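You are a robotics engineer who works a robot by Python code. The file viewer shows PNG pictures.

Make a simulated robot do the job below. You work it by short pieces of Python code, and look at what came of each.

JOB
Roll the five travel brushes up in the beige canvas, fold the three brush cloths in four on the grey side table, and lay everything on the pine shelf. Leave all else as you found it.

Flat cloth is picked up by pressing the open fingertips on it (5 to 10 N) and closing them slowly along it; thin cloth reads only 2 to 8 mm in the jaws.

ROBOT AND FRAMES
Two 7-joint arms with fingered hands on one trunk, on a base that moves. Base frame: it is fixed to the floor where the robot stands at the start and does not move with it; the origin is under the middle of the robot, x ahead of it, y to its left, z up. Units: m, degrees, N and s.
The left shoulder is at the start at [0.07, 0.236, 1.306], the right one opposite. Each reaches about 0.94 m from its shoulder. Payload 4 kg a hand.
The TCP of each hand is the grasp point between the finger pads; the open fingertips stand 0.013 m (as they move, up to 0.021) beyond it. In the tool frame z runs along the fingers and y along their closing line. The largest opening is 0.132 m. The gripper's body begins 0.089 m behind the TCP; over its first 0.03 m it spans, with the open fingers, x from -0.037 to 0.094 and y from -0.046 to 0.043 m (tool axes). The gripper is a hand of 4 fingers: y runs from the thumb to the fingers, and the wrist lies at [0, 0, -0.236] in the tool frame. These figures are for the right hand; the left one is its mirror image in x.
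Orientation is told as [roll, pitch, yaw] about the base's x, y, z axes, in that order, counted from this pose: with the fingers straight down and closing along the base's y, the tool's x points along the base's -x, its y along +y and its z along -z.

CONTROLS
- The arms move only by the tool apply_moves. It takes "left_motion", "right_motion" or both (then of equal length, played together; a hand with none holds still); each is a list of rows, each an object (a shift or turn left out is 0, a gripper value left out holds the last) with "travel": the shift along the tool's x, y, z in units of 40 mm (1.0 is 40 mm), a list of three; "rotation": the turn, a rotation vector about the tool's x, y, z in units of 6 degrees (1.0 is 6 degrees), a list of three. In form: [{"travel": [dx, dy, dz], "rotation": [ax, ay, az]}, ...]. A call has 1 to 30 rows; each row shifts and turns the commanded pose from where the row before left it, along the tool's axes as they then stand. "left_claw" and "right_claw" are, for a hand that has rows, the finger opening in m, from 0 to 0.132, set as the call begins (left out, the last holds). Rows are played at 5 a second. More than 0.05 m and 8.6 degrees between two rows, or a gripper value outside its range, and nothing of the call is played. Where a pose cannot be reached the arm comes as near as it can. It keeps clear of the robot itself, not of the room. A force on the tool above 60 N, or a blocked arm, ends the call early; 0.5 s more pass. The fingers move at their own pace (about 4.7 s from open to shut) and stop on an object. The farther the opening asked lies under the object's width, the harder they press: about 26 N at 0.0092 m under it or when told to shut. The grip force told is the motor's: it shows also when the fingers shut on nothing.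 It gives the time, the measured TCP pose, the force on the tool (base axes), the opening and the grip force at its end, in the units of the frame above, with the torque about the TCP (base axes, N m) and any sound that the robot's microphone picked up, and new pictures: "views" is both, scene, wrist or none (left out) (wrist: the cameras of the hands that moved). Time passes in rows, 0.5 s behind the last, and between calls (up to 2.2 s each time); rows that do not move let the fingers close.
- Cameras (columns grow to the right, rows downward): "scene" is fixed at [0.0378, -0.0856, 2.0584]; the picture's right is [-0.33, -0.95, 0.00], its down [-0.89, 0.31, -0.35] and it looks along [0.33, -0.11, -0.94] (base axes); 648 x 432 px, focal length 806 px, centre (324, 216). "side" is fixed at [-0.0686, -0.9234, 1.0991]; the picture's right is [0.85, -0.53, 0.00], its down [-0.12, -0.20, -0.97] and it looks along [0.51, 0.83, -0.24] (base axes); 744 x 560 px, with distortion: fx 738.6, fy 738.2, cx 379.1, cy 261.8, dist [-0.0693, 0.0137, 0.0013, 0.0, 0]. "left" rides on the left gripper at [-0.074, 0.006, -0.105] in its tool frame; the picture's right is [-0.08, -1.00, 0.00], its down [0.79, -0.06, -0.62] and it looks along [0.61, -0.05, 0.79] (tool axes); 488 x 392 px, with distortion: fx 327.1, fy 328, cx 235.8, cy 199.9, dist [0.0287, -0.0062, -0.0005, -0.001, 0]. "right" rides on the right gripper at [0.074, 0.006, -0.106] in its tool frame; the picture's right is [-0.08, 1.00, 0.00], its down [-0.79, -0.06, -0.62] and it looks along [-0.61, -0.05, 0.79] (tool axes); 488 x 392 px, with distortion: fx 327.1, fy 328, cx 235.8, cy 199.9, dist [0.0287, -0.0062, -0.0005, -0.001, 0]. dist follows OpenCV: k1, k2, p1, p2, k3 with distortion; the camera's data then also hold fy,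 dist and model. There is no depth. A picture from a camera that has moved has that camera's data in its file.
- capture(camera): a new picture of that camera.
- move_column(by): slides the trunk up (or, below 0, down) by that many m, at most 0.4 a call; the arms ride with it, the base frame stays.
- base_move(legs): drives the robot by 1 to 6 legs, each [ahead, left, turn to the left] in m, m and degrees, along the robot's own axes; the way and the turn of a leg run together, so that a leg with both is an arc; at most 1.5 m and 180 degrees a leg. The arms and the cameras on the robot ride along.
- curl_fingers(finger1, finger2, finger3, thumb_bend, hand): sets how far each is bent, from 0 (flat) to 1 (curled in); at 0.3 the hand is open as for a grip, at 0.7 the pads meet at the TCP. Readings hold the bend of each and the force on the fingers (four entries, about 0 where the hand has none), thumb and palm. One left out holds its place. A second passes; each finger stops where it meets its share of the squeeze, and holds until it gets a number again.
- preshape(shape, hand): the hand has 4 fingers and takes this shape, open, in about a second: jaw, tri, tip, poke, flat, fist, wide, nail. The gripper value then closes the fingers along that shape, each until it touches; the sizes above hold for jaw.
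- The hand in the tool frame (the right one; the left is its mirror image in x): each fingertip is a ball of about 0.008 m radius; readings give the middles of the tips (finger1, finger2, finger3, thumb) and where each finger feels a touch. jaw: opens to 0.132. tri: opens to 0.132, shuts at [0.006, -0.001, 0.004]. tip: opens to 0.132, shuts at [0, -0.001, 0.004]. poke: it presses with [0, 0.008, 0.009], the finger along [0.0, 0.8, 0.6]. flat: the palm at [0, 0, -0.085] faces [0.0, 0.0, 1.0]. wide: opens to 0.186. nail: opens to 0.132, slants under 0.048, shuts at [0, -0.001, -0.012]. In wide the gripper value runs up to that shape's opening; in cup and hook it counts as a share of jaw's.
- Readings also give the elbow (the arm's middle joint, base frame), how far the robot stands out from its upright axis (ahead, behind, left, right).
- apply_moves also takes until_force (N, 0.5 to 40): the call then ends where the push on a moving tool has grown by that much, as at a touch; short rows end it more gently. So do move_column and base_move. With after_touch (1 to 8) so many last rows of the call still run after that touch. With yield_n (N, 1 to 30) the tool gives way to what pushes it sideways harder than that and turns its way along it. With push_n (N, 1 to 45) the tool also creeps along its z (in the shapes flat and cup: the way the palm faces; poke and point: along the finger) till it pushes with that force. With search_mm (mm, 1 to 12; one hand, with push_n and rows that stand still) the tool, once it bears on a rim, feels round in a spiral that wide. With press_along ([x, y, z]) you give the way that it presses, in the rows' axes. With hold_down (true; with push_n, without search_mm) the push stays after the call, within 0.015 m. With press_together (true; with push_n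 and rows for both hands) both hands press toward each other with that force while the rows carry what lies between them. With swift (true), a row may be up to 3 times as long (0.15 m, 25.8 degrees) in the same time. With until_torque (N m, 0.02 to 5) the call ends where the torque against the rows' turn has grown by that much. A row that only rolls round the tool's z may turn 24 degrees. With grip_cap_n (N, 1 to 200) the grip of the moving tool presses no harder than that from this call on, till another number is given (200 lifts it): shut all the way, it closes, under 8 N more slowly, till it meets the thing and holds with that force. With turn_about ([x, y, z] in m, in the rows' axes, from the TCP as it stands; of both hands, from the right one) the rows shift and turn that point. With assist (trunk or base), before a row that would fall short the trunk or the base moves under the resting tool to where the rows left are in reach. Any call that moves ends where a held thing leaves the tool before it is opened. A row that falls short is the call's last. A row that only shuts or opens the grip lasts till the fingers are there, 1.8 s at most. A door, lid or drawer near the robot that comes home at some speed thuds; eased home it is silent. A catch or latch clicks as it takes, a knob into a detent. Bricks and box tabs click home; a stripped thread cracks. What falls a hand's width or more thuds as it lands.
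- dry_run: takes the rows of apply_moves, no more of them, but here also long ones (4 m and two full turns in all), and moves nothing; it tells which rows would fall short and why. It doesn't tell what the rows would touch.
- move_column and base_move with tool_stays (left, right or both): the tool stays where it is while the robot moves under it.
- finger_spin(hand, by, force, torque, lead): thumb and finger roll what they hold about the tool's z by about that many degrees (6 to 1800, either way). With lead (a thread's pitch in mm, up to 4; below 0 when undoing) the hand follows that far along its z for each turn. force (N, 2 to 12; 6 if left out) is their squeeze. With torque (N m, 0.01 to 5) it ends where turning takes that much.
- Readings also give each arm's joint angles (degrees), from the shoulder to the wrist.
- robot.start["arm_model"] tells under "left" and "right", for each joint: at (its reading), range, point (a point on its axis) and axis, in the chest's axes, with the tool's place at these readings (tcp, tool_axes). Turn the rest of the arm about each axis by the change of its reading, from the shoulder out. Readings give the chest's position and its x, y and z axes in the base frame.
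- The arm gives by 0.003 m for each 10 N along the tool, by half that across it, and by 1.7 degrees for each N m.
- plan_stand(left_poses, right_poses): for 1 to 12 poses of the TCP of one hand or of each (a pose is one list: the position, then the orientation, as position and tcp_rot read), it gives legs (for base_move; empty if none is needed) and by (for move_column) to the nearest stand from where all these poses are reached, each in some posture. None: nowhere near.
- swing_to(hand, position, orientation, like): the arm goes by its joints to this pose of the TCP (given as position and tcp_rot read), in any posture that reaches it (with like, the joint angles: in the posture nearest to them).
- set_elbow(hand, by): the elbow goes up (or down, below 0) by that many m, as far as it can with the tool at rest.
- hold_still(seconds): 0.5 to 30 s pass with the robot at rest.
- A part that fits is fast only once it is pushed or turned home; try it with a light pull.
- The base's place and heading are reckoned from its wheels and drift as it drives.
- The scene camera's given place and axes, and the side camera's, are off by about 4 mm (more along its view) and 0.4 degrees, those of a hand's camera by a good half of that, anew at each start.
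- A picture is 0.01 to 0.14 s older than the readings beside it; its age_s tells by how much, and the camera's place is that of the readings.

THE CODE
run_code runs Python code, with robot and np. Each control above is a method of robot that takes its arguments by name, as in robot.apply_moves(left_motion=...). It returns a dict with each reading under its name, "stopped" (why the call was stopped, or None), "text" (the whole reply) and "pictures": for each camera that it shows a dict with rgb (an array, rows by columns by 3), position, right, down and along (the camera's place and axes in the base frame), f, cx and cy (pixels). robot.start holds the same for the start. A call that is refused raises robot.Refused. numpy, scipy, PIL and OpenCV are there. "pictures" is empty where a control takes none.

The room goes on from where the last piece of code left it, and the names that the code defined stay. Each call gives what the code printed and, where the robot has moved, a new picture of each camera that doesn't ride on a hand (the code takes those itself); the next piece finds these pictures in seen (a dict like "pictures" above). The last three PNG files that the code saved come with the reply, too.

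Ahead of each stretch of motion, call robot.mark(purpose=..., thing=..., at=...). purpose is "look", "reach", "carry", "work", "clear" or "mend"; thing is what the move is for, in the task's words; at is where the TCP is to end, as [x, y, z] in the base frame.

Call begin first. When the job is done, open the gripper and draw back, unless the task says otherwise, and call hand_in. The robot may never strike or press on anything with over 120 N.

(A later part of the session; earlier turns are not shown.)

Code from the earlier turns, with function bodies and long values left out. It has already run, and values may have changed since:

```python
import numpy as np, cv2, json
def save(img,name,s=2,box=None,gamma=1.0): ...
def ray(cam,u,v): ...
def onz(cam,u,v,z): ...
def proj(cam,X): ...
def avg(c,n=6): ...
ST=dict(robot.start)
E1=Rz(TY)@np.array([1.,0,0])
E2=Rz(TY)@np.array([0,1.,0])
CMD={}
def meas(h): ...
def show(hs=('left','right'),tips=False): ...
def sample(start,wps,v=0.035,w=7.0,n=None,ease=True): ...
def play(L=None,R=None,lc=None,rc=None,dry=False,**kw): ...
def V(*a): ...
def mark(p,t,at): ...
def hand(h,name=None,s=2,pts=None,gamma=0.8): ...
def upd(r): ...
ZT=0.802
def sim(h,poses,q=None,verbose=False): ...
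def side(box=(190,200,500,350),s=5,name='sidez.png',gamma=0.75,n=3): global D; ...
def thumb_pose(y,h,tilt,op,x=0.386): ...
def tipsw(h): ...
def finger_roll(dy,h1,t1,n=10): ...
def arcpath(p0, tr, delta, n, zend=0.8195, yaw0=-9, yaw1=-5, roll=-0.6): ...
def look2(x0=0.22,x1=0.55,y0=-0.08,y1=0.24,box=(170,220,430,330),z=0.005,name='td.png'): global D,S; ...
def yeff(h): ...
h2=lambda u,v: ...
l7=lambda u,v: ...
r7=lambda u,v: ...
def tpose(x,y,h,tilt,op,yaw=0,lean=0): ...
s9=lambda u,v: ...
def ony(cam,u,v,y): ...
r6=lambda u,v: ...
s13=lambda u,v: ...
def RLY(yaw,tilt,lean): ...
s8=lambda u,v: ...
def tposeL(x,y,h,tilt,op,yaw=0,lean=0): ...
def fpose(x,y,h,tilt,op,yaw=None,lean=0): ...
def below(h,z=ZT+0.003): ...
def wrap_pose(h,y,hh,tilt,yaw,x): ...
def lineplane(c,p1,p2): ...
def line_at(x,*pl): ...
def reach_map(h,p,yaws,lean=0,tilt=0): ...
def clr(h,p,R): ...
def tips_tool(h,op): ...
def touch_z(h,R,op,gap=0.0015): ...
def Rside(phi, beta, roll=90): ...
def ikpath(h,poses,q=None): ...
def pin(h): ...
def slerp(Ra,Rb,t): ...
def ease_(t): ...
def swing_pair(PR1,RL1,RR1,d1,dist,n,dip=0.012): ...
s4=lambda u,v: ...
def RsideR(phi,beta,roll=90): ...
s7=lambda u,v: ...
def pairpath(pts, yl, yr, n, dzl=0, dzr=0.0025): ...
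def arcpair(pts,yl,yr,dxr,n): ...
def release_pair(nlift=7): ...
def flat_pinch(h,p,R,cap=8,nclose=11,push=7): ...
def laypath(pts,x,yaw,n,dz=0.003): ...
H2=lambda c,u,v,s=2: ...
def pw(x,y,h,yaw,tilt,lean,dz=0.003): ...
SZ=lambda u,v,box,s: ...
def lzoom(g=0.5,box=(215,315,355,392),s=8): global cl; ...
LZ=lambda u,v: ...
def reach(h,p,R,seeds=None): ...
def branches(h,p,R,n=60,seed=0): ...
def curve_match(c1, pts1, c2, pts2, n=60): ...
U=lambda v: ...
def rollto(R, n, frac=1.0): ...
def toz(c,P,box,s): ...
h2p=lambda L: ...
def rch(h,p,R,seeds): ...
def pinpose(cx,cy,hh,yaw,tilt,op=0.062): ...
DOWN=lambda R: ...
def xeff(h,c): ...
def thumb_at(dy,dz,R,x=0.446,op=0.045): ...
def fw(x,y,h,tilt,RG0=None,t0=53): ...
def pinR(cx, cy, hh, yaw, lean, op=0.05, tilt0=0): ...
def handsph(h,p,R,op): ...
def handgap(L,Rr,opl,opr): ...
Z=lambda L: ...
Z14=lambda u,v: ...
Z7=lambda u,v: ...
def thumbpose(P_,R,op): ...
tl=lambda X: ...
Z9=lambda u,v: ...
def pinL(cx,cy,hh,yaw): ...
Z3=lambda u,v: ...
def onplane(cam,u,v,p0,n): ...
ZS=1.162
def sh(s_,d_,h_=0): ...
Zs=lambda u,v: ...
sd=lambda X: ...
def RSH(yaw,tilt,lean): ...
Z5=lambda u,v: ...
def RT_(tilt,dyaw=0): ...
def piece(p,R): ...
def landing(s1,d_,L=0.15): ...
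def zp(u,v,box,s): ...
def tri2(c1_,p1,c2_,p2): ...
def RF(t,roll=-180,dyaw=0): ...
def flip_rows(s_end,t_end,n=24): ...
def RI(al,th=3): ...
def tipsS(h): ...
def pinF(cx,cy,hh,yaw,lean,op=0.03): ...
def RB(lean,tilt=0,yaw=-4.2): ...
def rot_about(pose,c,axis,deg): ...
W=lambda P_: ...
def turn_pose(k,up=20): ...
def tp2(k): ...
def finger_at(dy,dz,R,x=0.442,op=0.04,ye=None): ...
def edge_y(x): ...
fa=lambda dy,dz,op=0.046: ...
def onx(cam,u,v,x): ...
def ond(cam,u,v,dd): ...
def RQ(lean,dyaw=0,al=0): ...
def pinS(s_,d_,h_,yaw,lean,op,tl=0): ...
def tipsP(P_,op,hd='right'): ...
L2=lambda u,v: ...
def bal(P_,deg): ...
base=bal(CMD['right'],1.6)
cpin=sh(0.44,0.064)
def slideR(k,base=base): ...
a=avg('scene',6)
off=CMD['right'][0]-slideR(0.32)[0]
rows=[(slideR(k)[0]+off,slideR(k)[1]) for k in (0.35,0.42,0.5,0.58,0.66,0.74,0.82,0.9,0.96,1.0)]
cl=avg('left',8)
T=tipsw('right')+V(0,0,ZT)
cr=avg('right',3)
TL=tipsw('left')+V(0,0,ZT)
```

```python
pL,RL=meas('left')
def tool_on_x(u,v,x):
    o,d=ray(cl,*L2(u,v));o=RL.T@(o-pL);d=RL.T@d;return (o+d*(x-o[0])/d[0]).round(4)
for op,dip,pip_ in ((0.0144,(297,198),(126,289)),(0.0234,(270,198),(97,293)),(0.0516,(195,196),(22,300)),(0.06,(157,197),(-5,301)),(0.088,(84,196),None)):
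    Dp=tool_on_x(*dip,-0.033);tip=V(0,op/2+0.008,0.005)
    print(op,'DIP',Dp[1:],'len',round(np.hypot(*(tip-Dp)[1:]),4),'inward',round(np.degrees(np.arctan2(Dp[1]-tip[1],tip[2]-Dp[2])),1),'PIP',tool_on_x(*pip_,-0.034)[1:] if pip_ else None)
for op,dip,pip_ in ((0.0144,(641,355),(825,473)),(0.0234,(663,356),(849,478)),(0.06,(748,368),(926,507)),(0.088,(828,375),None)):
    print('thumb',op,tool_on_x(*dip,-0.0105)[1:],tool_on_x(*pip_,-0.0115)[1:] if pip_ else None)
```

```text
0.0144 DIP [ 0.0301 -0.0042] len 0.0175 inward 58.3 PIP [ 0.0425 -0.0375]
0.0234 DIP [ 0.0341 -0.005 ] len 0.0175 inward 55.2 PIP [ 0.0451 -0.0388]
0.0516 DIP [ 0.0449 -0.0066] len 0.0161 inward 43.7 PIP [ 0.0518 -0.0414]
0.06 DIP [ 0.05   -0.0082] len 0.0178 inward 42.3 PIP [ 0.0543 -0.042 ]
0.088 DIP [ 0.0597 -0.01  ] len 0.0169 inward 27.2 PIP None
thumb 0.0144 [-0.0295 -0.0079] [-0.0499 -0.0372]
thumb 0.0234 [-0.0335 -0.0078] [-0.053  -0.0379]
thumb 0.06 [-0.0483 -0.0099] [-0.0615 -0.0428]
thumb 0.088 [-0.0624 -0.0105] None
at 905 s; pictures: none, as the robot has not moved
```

```python
RLs=RT_(-47)
def tipL(s_,h_,d_=0.079,R=RLs): return (sh(s_,d_,h_)-R@V(0,0.052,0.0055),R)
def leftsph(P_):
    S_=[]
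    for x in (-0.023,0,0.023):
        for y,z,r_ in ((0.052,0.0055,0.008),(0.0597,-0.01,0.01),(0.06,-0.028,0.01),(0.06,-0.045,0.011),(0.048,-0.07,0.011)): S_.append((x,y,z,r_))
    for y,z,r_ in ((-0.007,0.003,0.009),(-0.024,-0.006,0.0105),(-0.035,-0.021,0.011),(-0.046,-0.036,0.012),(-0.04,-0.065,0.012)): S_.append((0,y,z,r_))
    for z in (-0.115,-0.14,-0.17,-0.2,-0.236): S_.append((0,0,z,0.046))
    S_=np.array(S_);S_[:,:3]=P_[0]+S_[:,:3]@P_[1].T;return S_
Rn=(CMD['right'][0]+0.007*E2,CMD['right'][1])
def gapLR(Lp,Rp):
    A=leftsph(Lp);B=handsph('right',*Rp,0.05);G=np.linalg.norm(A[:,None,:3]-B[None,:,:3],axis=2)-A[:,None,3]-B[None,:,3];i,j=np.unravel_index(G.argmin(),G.shape);return round(G.min(),4),i,j
for p in ((0.66,-0.014),(0.6445,-0.01),(0.634,0.0155),(0.610,0.016),(0.610,0.011)): print(p,gapLR(tipL(*p),Rn))
lrows=sample(CMD['left'],[tipL(0.685,-0.010),tipL(0.660,-0.014)],n=7)
q=sim('left',lrows+[tipL(0.6445,-0.01),tipL(0.634,0.0155),tipL(0.61,0.011)])
d=play(L=lrows+[tipL(0.6445,-0.01),tipL(0.634,0.0155),tipL(0.61,0.011)],dry=True)
if 'every row' in d['text']:
    mark('mend','red brush cloth',lrows[-1][0])
    r=upd(robot.curl_fingers(finger1=0.43,finger2=0.43,finger3=0.43,thumb_bend=0.74,hand='left'))
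    r=play(L=lrows,R=sample(CMD['right'],[Rn],n=4))
    show(tips=True);print(tipsS('left'))
    cl=hand('left','l.png',s=2,gamma=0.6)
    cr=hand('right','r.png',s=2,gamma=0.8)
    side((340,10,460,65),10,n=6)
```

```text
(0.66, -0.014) (np.float64(0.0184), np.int64(16), np.int64(0))
(0.6445, -0.01) (np.float64(0.0168), np.int64(15), np.int64(0))
(0.634, 0.0155) (np.float64(0.0169), np.int64(10), np.int64(0))
(0.61, 0.016) (np.float64(-0.0024), np.int64(18), np.int64(24))
(0.61, 0.011) (np.float64(-0.0018), np.int64(18), np.int64(24))
sim left end q [ 117.   33. -120.   67.  -43.   63. -123.] err 0.0 {'shelf': 0.083, 'wall': 0.054, 'table': 0.419}
every row is in reach
left fingertips at the last pose, as now bent (base frame): [[0.682, 0.136, 1.196], [0.659, 0.137, 1.196], [0.636, 0.139, 1.196], [0.657, 0.112, 1.226]]
t 908.5 stopped None chest z 1.3046
left [0.662, 0.1782, 1.1882] [-46.9, -0.1, -4.5] F [0.7, 1.1, 0.5] open 0.0453 grip 0.0 ff [0.0, 0.0, 0.1, 0.0, 0.0, 0.1] q [117.2, 36.3, -125.2, 65.8, -42.1, 67.0, -128.1] cmd-meas [-0.3 -0.2  1.6] {'shelf': 0.091, 'wall': 0.057, 'table': 0.42}
   tips [[-0.0233, 0.0523, 0.005], [-0.0007, 0.0524, 0.0053], [0.0232, 0.053, 0.0051], [0.0003, -0.003, -0.0003]] bend [0.43, 0.43, 0.43, 0.74]
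right [0.6487, 0.1318, 1.1853] [10.1, -31.9, 70.4] F [-0.3, -0.9, 3.2] open 0.0498 grip 0.1 ff [0.0, 0.0, 0.0, 0.0, 0.0, 0.0] q [110.5, 2.5, -102.2, 56.2, -58.3, 39.6, -3.9] cmd-meas [ 0.5 -0.3 -0.1] {'shelf': 0.054, 'wall': 0.113, 'table': 0.416}
   tips [[0.0228, 0.0325, 0.0059], [0.0, 0.0324, 0.0047], [-0.0232, 0.033, 0.0054], [-0.0003, -0.0336, 0.0026]] bend [0.55, 0.55, 0.55, 0.55]
[[ 0.6608  0.1028 -0.0154]
 [ 0.6607  0.0802 -0.0157]
 [ 0.6614  0.0563 -0.016 ]
 [ 0.627   0.079   0.0286]]
at 908 s; pictures: scene, side, l.png, r.png, sidez.png
```

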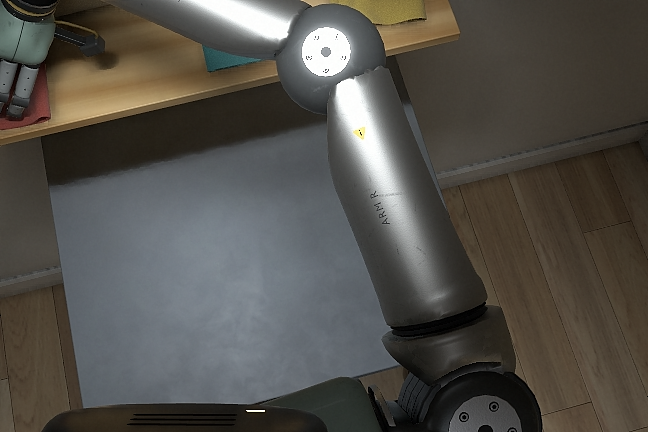

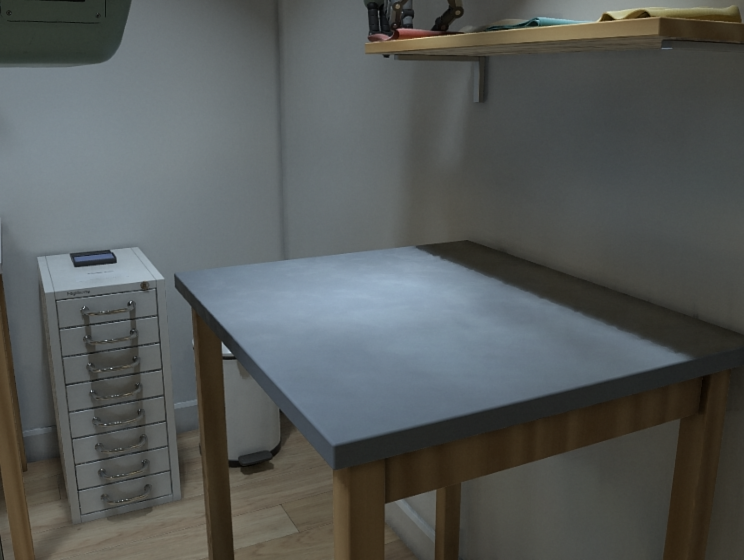

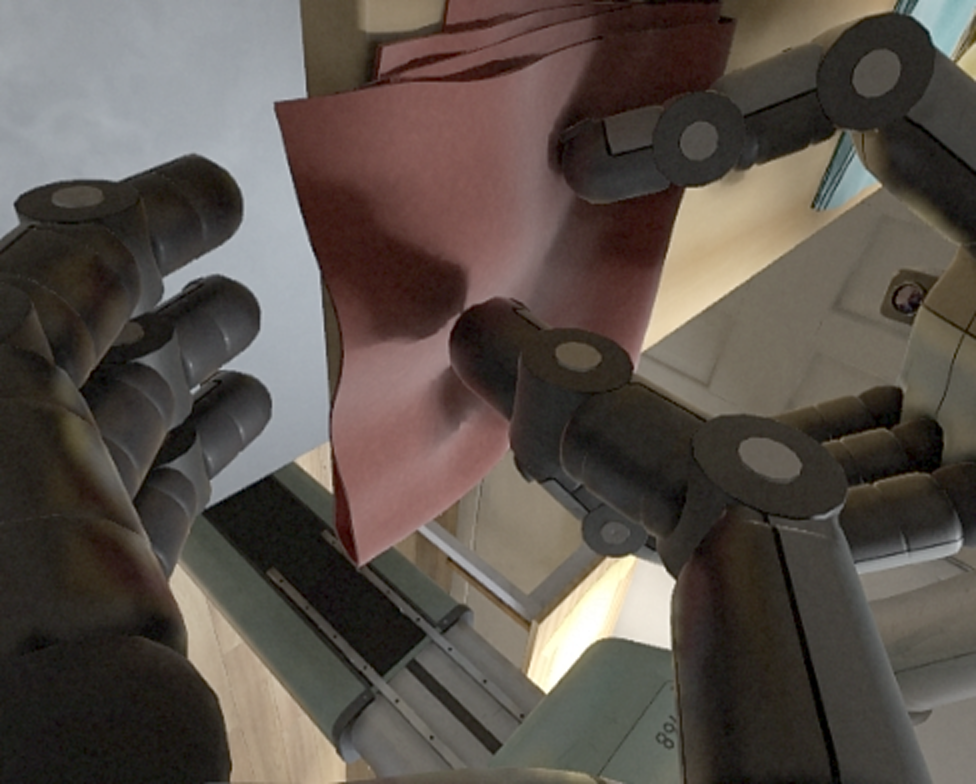

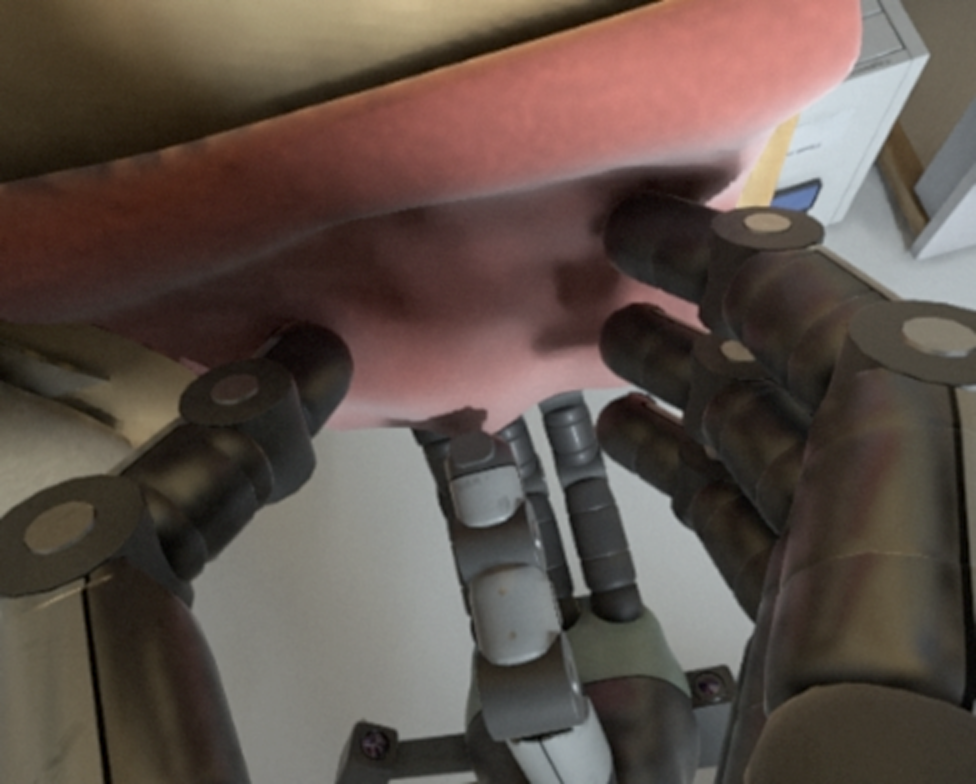

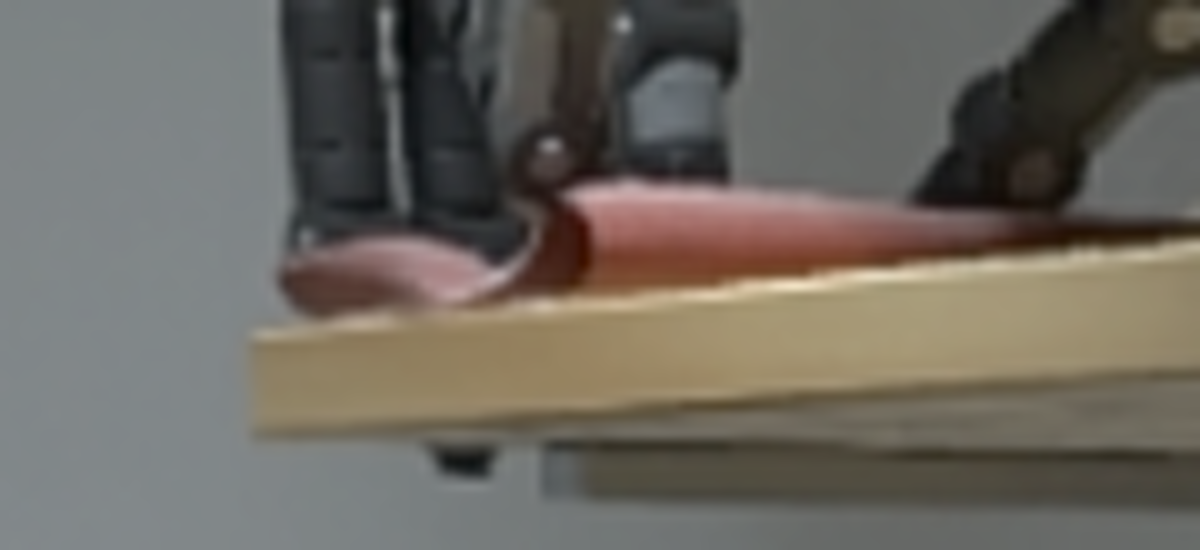

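```python
import inspect
show(tips=True)
print(tipsS('left'));print(tipsS('right'))
cl=hand('left',s=2);cr=hand('right',s=2)
side((320,0,480,80),6)
```

```text
t 908.5 stopped None chest z 1.3046
left [0.662, 0.1782, 1.1882] [-46.9, -0.1, -4.5] F [0.7, 1.1, 0.5] open 0.0453 grip 0.0 ff [0.0, 0.0, 0.1, 0.0, 0.0, 0.1] q [117.2, 36.3, -125.2, 65.8, -42.1, 67.0, -128.1] cmd-meas [-0.3 -0.2  1.6] {'shelf': 0.091, 'wall': 0.057, 'table': 0.42}
   tips [[-0.0233, 0.0523, 0.005], [-0.0007, 0.0524, 0.0053], [0.0232, 0.053, 0.0051], [0.0003, -0.003, -0.0003]] bend [0.43, 0.43, 0.43, 0.74]
right [0.6487, 0.1318, 1.1853] [10.1, -31.9, 70.4] F [-0.3, -0.9, 3.2] open 0.0498 grip 0.1 ff [0.0, 0.0, 0.0, 0.0, 0.0, 0.0] q [110.5, 2.5, -102.2, 56.2, -58.3, 39.6, -3.9] cmd-meas [ 0.5 -0.3 -0.1] {'shelf': 0.054, 'wall': 0.113, 'table': 0.416}
   tips [[0.0228, 0.0325, 0.0059], [0.0, 0.0324, 0.0047], [-0.0232, 0.033, 0.0054], [-0.0003, -0.0336, 0.0026]] bend [0.55, 0.55, 0.55, 0.55]
[[ 0.6608  0.1028 -0.0154]
 [ 0.6607  0.0802 -0.0157]
 [ 0.6614  0.0563 -0.016 ]
 [ 0.627   0.079   0.0286]]
[[0.5717 0.0324 0.0112]
 [0.5897 0.0377 0.0242]
 [0.6091 0.0423 0.036 ]
 [0.5774 0.1021 0.0163]]
at 908 s; pictures: left.png, right.png, sidez.png
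```

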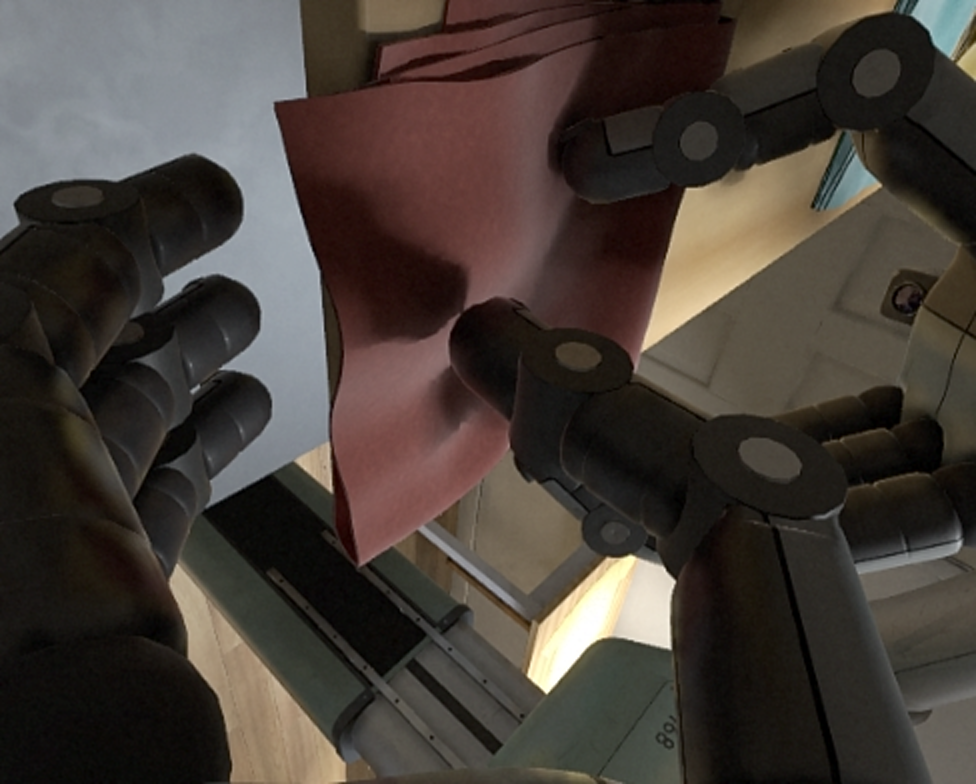

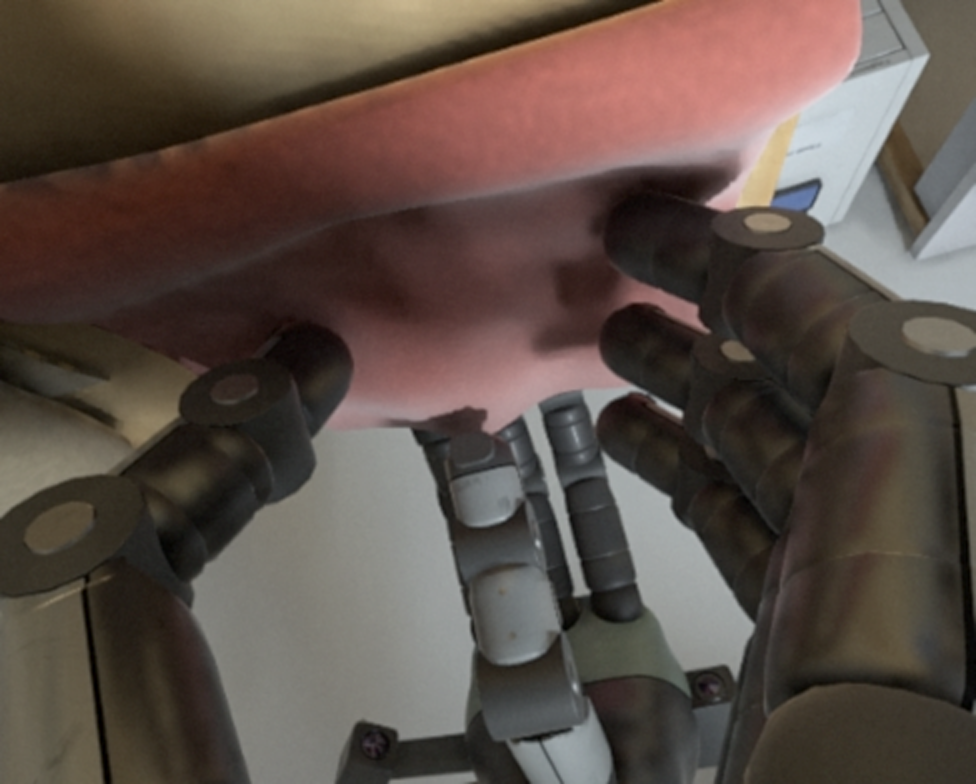

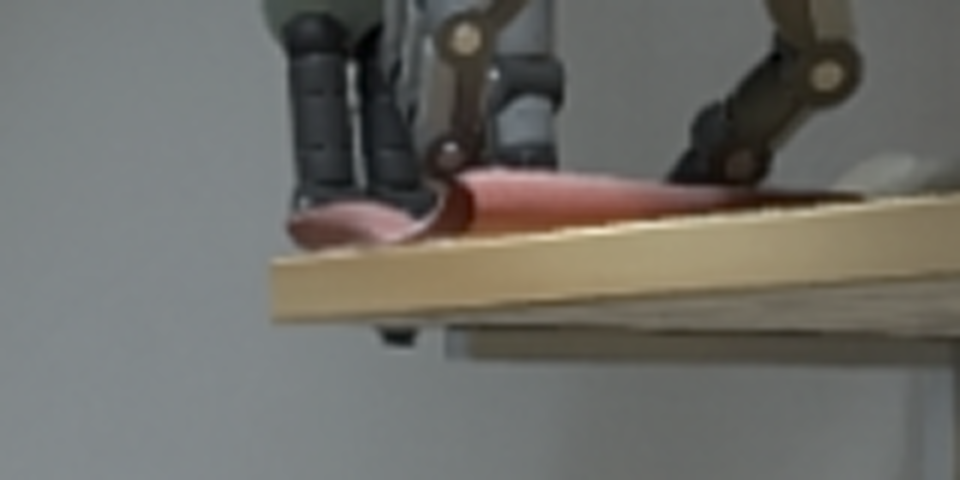

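```python
for s_,h_ in [(0.647,-0.012),(0.6445,-0.002),(0.642,0.008),(0.634,0.0155),(0.625,0.016),(0.618,0.016),(0.615,0.016),(0.615,0.012),(0.612,0.012)]:
    print(s_,h_,[gapLR(tipL(s_,h_,R=RT_(t)),CMD['right']) for t in (-47,-50,-52)])
A=leftsph(tipL(0.615,0.014));print(np.round([sd(a[:3]) for a in A],3)[[0,1,2,3,15,16,17,18,19,20]])
B=handsph('right',*CMD['right'],0.05);print(np.round([sd(a[:3]) for a in B],3)[[18,19,20,21,22,23,24,25,29,30,31]])
```

```text
0.647 -0.012 [(np.float64(0.0169), np.int64(15), np.int64(0)), (np.float64(0.0168), np.int64(15), np.int64(0)), (np.float64(0.017), np.int64(15), np.int64(0))]
0.6445 -0.002 [(np.float64(0.0174), np.int64(15), np.int64(0)), (np.float64(0.0178), np.int64(15), np.int64(0)), (np.float64(0.0181), np.int64(15), np.int64(0))]
0.642 0.008 [(np.float64(0.0207), np.int64(15), np.int64(0)), (np.float64(0.0213), np.int64(15), np.int64(0)), (np.float64(0.0219), np.int64(15), np.int64(0))]
0.634 0.0155 [(np.float64(0.0169), np.int64(10), np.int64(0)), (np.float64(0.0169), np.int64(10), np.int64(0)), (np.float64(0.0169), np.int64(10), np.int64(0))]
0.625 0.016 [(np.float64(0.0107), np.int64(10), np.int64(0)), (np.float64(0.0107), np.int64(10), np.int64(0)), (np.float64(0.0107), np.int64(10), np.int64(0))]
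0.618 0.016 [(np.float64(0.0056), np.int64(18), np.int64(24)), (np.float64(0.0074), np.int64(10), np.int64(0)), (np.float64(0.0074), np.int64(10), np.int64(0))]
0.615 0.016 [(np.float64(0.0026), np.int64(18), np.int64(24)), (np.float64(0.0064), np.int64(10), np.int64(0)), (np.float64(0.0064), np.int64(10), np.int64(0))]
0.615 0.012 [(np.float64(0.003), np.int64(18), np.int64(24)), (np.float64(0.008), np.int64(18), np.int64(24)), (np.float64(0.0097), np.int64(10), np.int64(0))]
0.612 0.012 [(np.float64(0.0), np.int64(18), np.int64(24)), (np.float64(0.005), np.int64(18), np.int64(24)), (np.float64(0.0083), np.int64(17), np.int64(24))]
[[0.615 0.102 0.014]
 [0.632 0.102 0.019]
 [0.645 0.102 0.031]
 [0.657 0.102 0.043]
 [0.577 0.079 0.059]
 [0.572 0.079 0.077]
 [0.575 0.079 0.096]
 [0.578 0.079 0.114]
 [0.604 0.079 0.129]
 [0.668 0.079 0.134]]
[[0.578 0.102 0.015]
 [0.57  0.112 0.023]
 [0.562 0.122 0.03 ]
 [0.554 0.126 0.041]
 [0.546 0.131 0.052]
 [0.536 0.119 0.072]
 [0.518 0.074 0.119]
 [0.504 0.074 0.14 ]
 [0.46  0.051 0.076]
 [0.469 0.056 0.1  ]
 [0.557 0.086 0.156]]
at 908 s; pictures: none, as the robot has not moved
```

```python
R50=RT_(-50)
wps=[tipL(0.648,-0.013,0.081,RT_(-48)),tipL(0.6448,-0.003,0.082,RT_(-49)),tipL(0.643,0.007,0.082,R50),tipL(0.638,0.0145,0.082,R50)]
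rows=sample(CMD['left'],wps,n=10)
mark('mend','red brush cloth',rows[-1][0])
r=play(L=rows,until_force=4)
show();print(tipsS('left'))
cl=hand('left',s=2);side((320,0,480,80),6)
```

```text
t 910.8 stopped None chest z 1.3046
left [0.6635, 0.1583, 1.2181] [-49.6, 0.0, -4.5] F [0.8, 1.3, 0.3] open 0.0453 grip 0.0 ff [0.0, 0.0, 0.0, 0.0, 0.0, 0.0] q [117.6, 35.6, -122.1, 65.0, -42.0, 68.5, -125.2] cmd-meas [-0.2 -0.3  1.8] {'shelf': 0.102, 'wall': 0.054, 'table': 0.444}
right [0.6487, 0.1318, 1.1852] [10.1, -31.9, 70.5] F [-0.5, -0.4, 3.5] open 0.0501 grip 0.0 ff [0.0, 0.0, 0.0, 0.0, 0.1, 0.0] q [110.5, 2.6, -102.2, 56.3, -58.3, 39.5, -3.9] cmd-meas [ 0.5 -0.3  0. ] {'shelf': 0.054, 'wall': 0.113, 'table': 0.416}
[[0.6391 0.1057 0.013 ]
 [0.639  0.083  0.0128]
 [0.6397 0.0592 0.0124]
 [0.6073 0.0819 0.0586]]
at 911 s; pictures: scene, side, left.png, sidez.png
```

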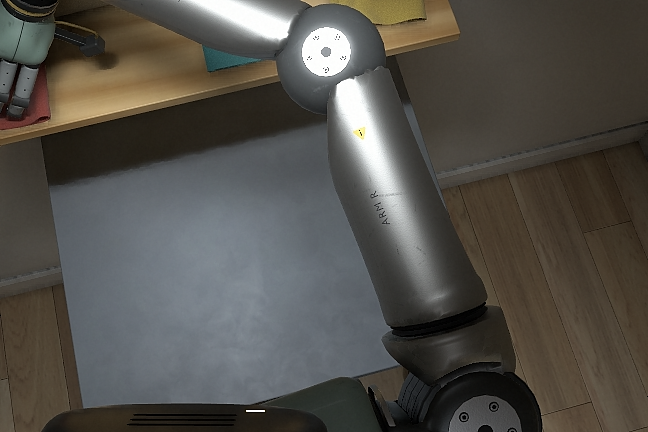

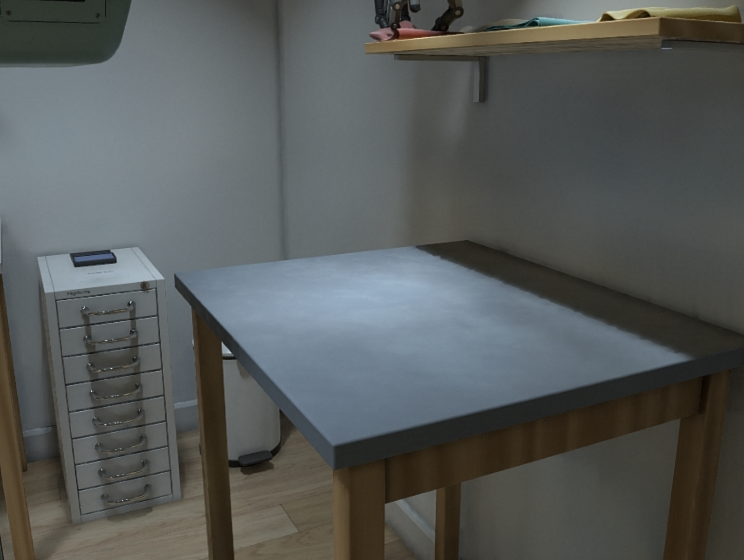

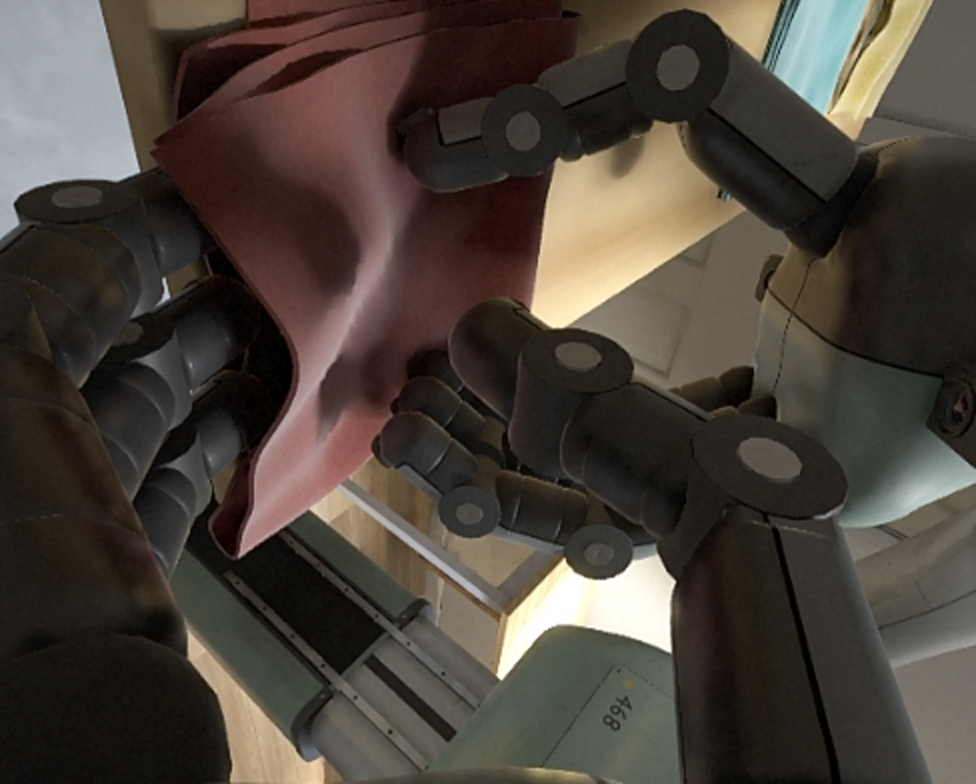

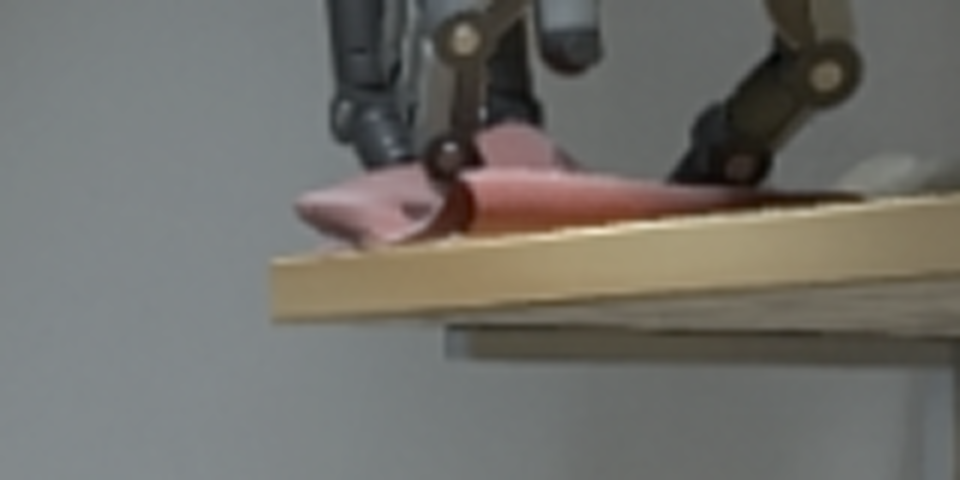

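```python
c=avg('left',4)
save(c['rgb'],'lz.png',5,box=(40,0,240,200),gamma=0.45)
save(c['rgb'],'lz2.png',6,box=(70,120,220,290),gamma=0.4)
cr=hand('right',s=2,gamma=0.6)
```

```text
at 911 s; pictures: lz.png, lz2.png, right.png
```

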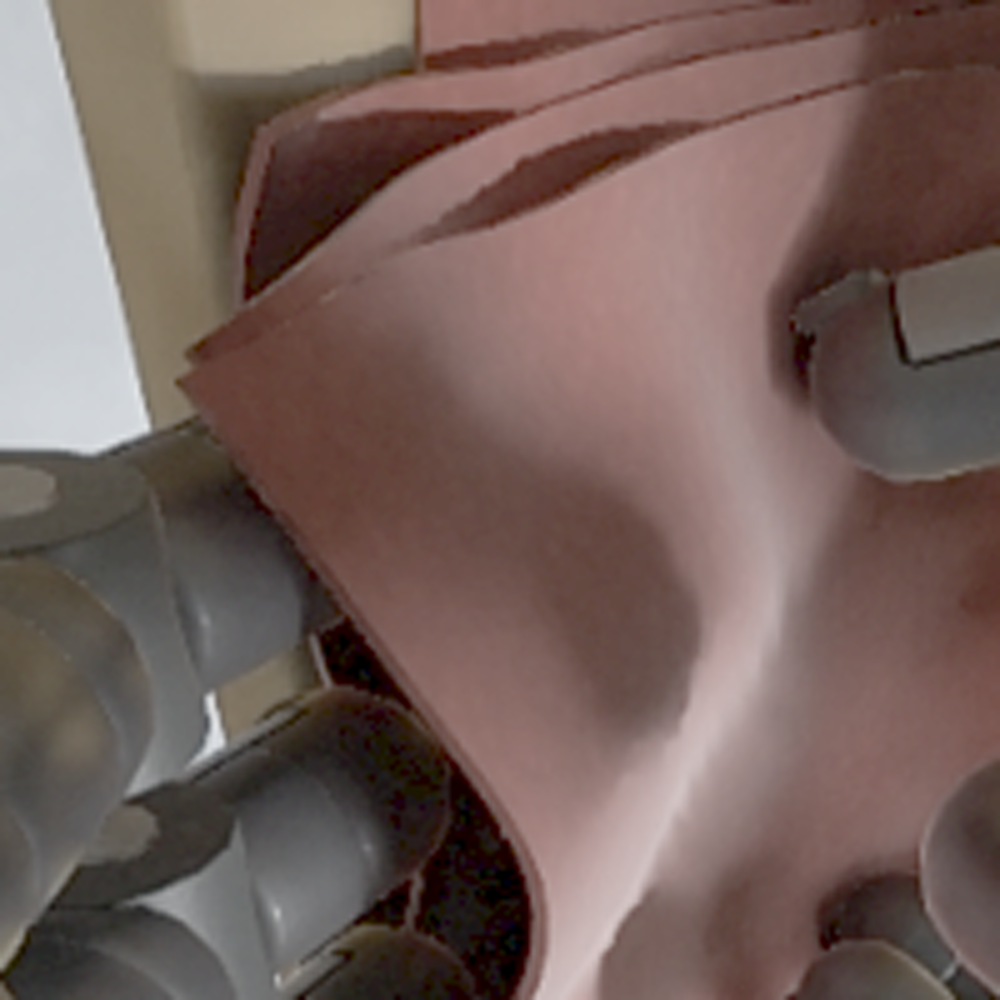

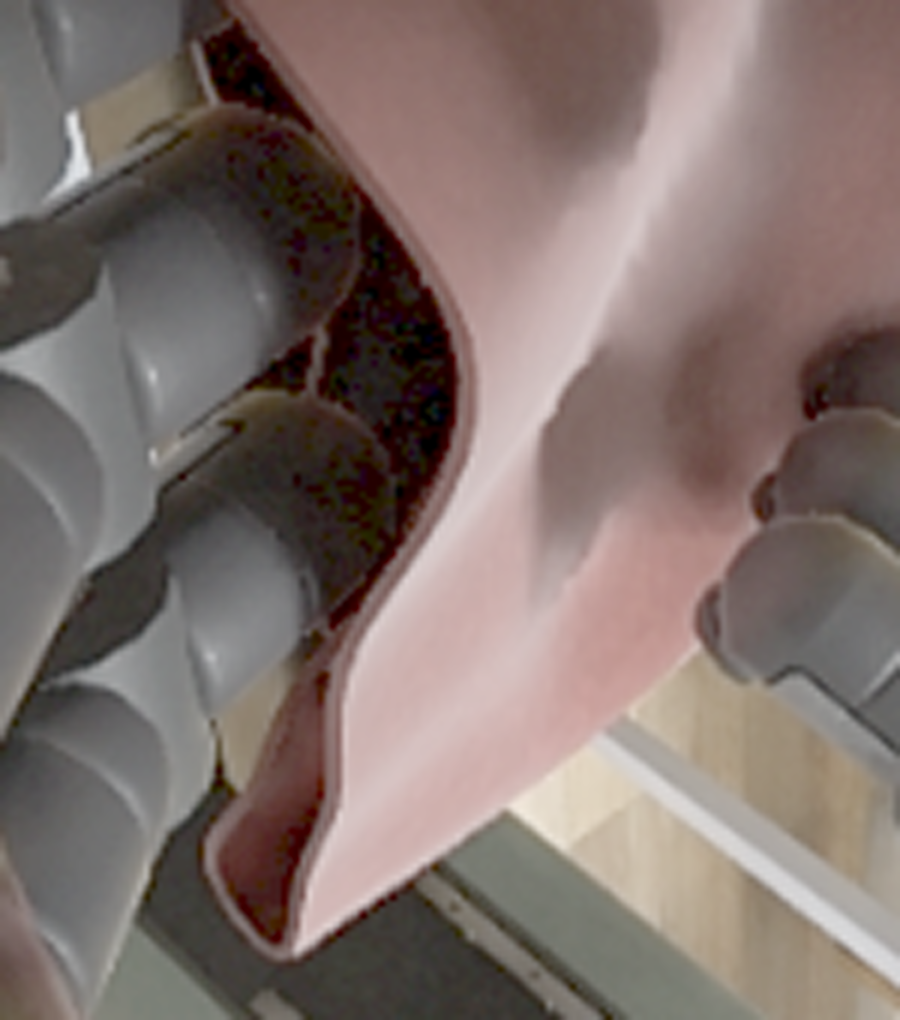

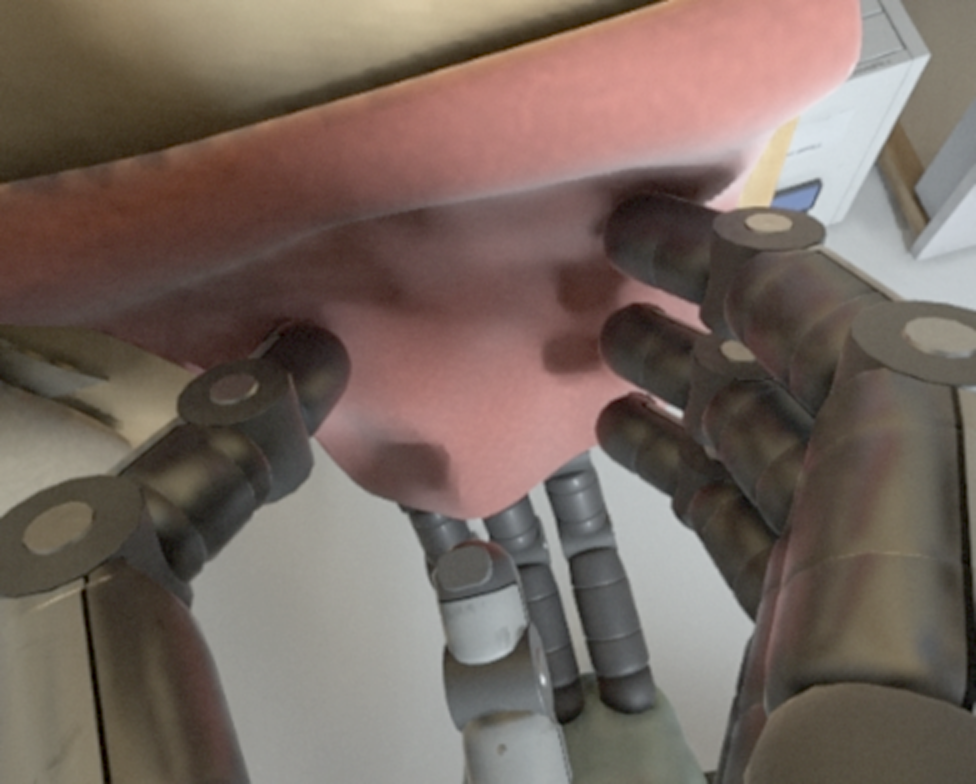

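```python
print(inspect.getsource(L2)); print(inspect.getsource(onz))
def ray(c,u,v):
    a=onz(c,u,v,ZS);b=onz(c,u,v,ZS+0.02);return a,b
for nm,(u,v) in {'ply2 mid':(123.3,180),'ply2 mid b':(121.5,185),'ply2 back':(103.3,128.3),'ply2 back b':(105.5,136),'ply2 corner':(92,26),'ply2 side':(88,45),'front':(124.5,226),'front2':(112,252),'ply1 corner':(124,14)}.items():
    print(nm,[np.round(sd(onz(c,u,v,ZS+h_)),4).tolist() for h_ in (0.002,0.006,0.010,0.014)])
```

```text
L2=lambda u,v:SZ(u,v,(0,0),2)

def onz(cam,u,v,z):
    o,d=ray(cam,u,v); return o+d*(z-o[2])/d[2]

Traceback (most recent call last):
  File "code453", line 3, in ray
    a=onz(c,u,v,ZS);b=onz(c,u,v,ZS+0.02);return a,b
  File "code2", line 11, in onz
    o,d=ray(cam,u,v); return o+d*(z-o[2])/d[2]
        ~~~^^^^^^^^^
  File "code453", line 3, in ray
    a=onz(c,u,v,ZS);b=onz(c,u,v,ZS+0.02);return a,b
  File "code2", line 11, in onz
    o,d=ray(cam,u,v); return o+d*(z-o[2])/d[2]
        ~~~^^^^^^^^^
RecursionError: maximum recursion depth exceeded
at 911 s; pictures: none, as the robot has not moved
```

```python
import linecache
src=''.join(linecache.getlines('code2'))
exec(src[:src.index('def onz')])
for nm,(u,v) in {'ply2 mid':(123.3,180),'ply2 mid b':(121.5,185),'ply2 back':(103.3,128.3),'ply2 back b':(105.5,136),'ply2 corner':(92,26),'ply2 side':(88,45),'front':(124.5,226),'front2':(112,252),'ply1 corner':(124,14)}.items():
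    print(nm,[np.round(sd(onz(c,u,v,ZS+h_)),4).tolist() for h_ in (0.002,0.006,0.010,0.014)])
print(sd(np.array(c['position'])))
for u,v in [(53,0),(70,88),(83,143)]: print('edge',np.round(sd(onz(c,u,v,ZS)),4))
```

```text
ply2 mid [[0.6253, 0.0638, 0.002], [0.6276, 0.067, 0.006], [0.6298, 0.0701, 0.01], [0.6321, 0.0732, 0.014]]
ply2 mid b [[0.6266, 0.0616, 0.002], [0.6289, 0.0648, 0.006], [0.6311, 0.068, 0.01], [0.6333, 0.0712, 0.014]]
ply2 back [[0.6301, 0.0919, 0.002], [0.6322, 0.0941, 0.006], [0.6344, 0.0963, 0.01], [0.6365, 0.0985, 0.014]]
ply2 back b [[0.6298, 0.0883, 0.002], [0.632, 0.0906, 0.006], [0.6341, 0.0929, 0.01], [0.6362, 0.0953, 0.014]]
ply2 corner [[0.6269, 0.129, 0.002], [0.6291, 0.1299, 0.006], [0.6313, 0.1308, 0.01], [0.6335, 0.1317, 0.014]]
ply2 side [[0.6297, 0.1233, 0.002], [0.6318, 0.1244, 0.006], [0.6339, 0.1255, 0.01], [0.636, 0.1267, 0.014]]
front [[0.6289, 0.0367, 0.002], [0.6311, 0.0407, 0.006], [0.6332, 0.0448, 0.01], [0.6354, 0.0488, 0.014]]
front2 [[0.6384, 0.0245, 0.002], [0.6402, 0.029, 0.006], [0.642, 0.0334, 0.01], [0.6438, 0.0379, 0.014]]
ply1 corner [[0.6137, 0.1317, 0.002], [0.6163, 0.1325, 0.006], [0.619, 0.1333, 0.01], [0.6217, 0.1342, 0.014]]
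[0.6924 0.1564 0.1201]
edge [0.637  0.1367 0.    ]
edge [0.6386 0.1096 0.    ]
edge [0.6388 0.0875 0.    ]
at 911 s; pictures: none, as the robot has not moved
```

```python
wps=[tipL(0.634,0.0195,0.083,R50),tipL(0.625,0.0205,0.084,R50),tipL(0.617,0.0185,0.084,R50),tipL(0.6145,0.016,0.084,R50)]
rows=sample(CMD['left'],wps,n=8)
print([gapLR(p,CMD['right'])[0] for p in rows])
mark('mend','red brush cloth',rows[-1][0])
r=play(L=rows,until_force=4)
show();print(tipsS('left'));print(tipsS('right'))
c=avg('left',3);save(c['rgb'],'lz.png',2.2,gamma=0.55);side((320,0,480,80),6)
```

```text
[np.float64(0.0201), np.float64(0.0174), np.float64(0.0144), np.float64(0.0117), np.float64(0.0096), np.float64(0.0084), np.float64(0.0083), np.float64(0.0076)]
t 912.7 stopped None chest z 1.3046
left [0.6633, 0.1344, 1.2193] [-49.7, 0.0, -4.6] F [0.8, 1.6, 0.3] open 0.0453 grip 0.0 ff [0.0, 0.1, 0.0, 0.1, 0.0, 0.1] q [116.7, 34.7, -119.4, 66.3, -41.8, 66.0, -123.0] cmd-meas [0.2 0.1 2.1] {'shelf': 0.092, 'wall': 0.053, 'table': 0.443}
right [0.6487, 0.1318, 1.1852] [10.1, -31.9, 70.4] F [-0.5, -0.8, 3.7] open 0.0498 grip 0.1 ff [0.0, 0.0, 0.0, 0.0, 0.0, 0.0] q [110.5, 2.5, -102.2, 56.3, -58.3, 39.5, -3.9] cmd-meas [ 0.5 -0.3  0. ] {'shelf': 0.054, 'wall': 0.114, 'table': 0.416}
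[[0.615  0.1072 0.0142]
 [0.6151 0.0847 0.0139]
 [0.6158 0.0608 0.0136]
 [0.5835 0.0835 0.0598]]
[[0.5717 0.0324 0.0111]
 [0.5897 0.0377 0.0241]
 [0.6091 0.0423 0.0359]
 [0.5773 0.1029 0.0149]]
at 913 s; pictures: scene, side, lz.png, sidez.png
```

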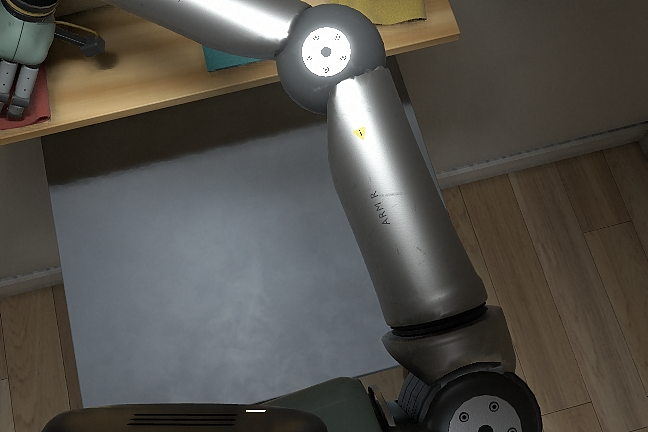

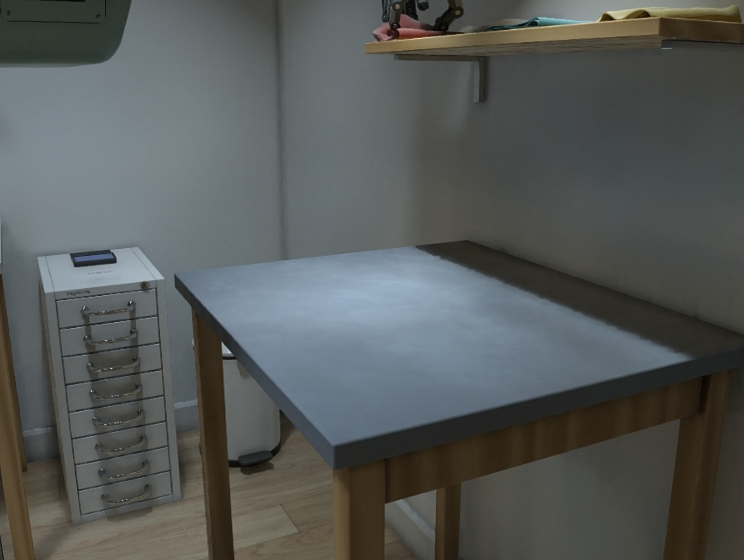

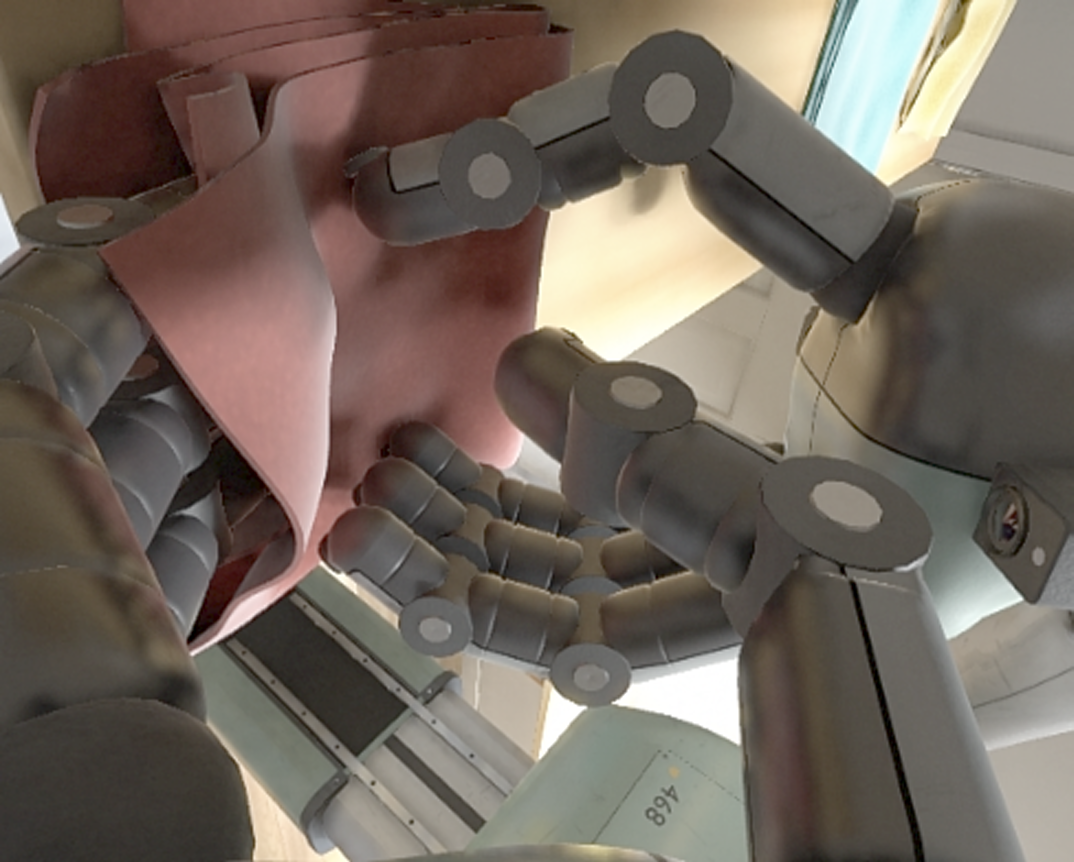

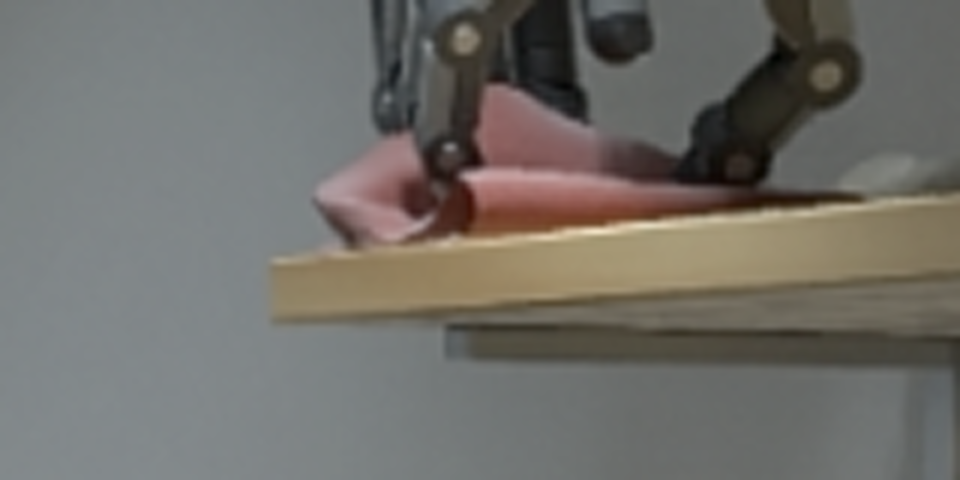

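```python
save(c['rgb'],'lz.png',6,box=(0,0,180,150),gamma=0.45)
save(c['rgb'],'lz2.png',6,box=(30,130,180,310),gamma=0.4)
cr=hand('right',s=2,gamma=0.6)
```

```text
at 913 s; pictures: lz.png, lz2.png, right.png
```

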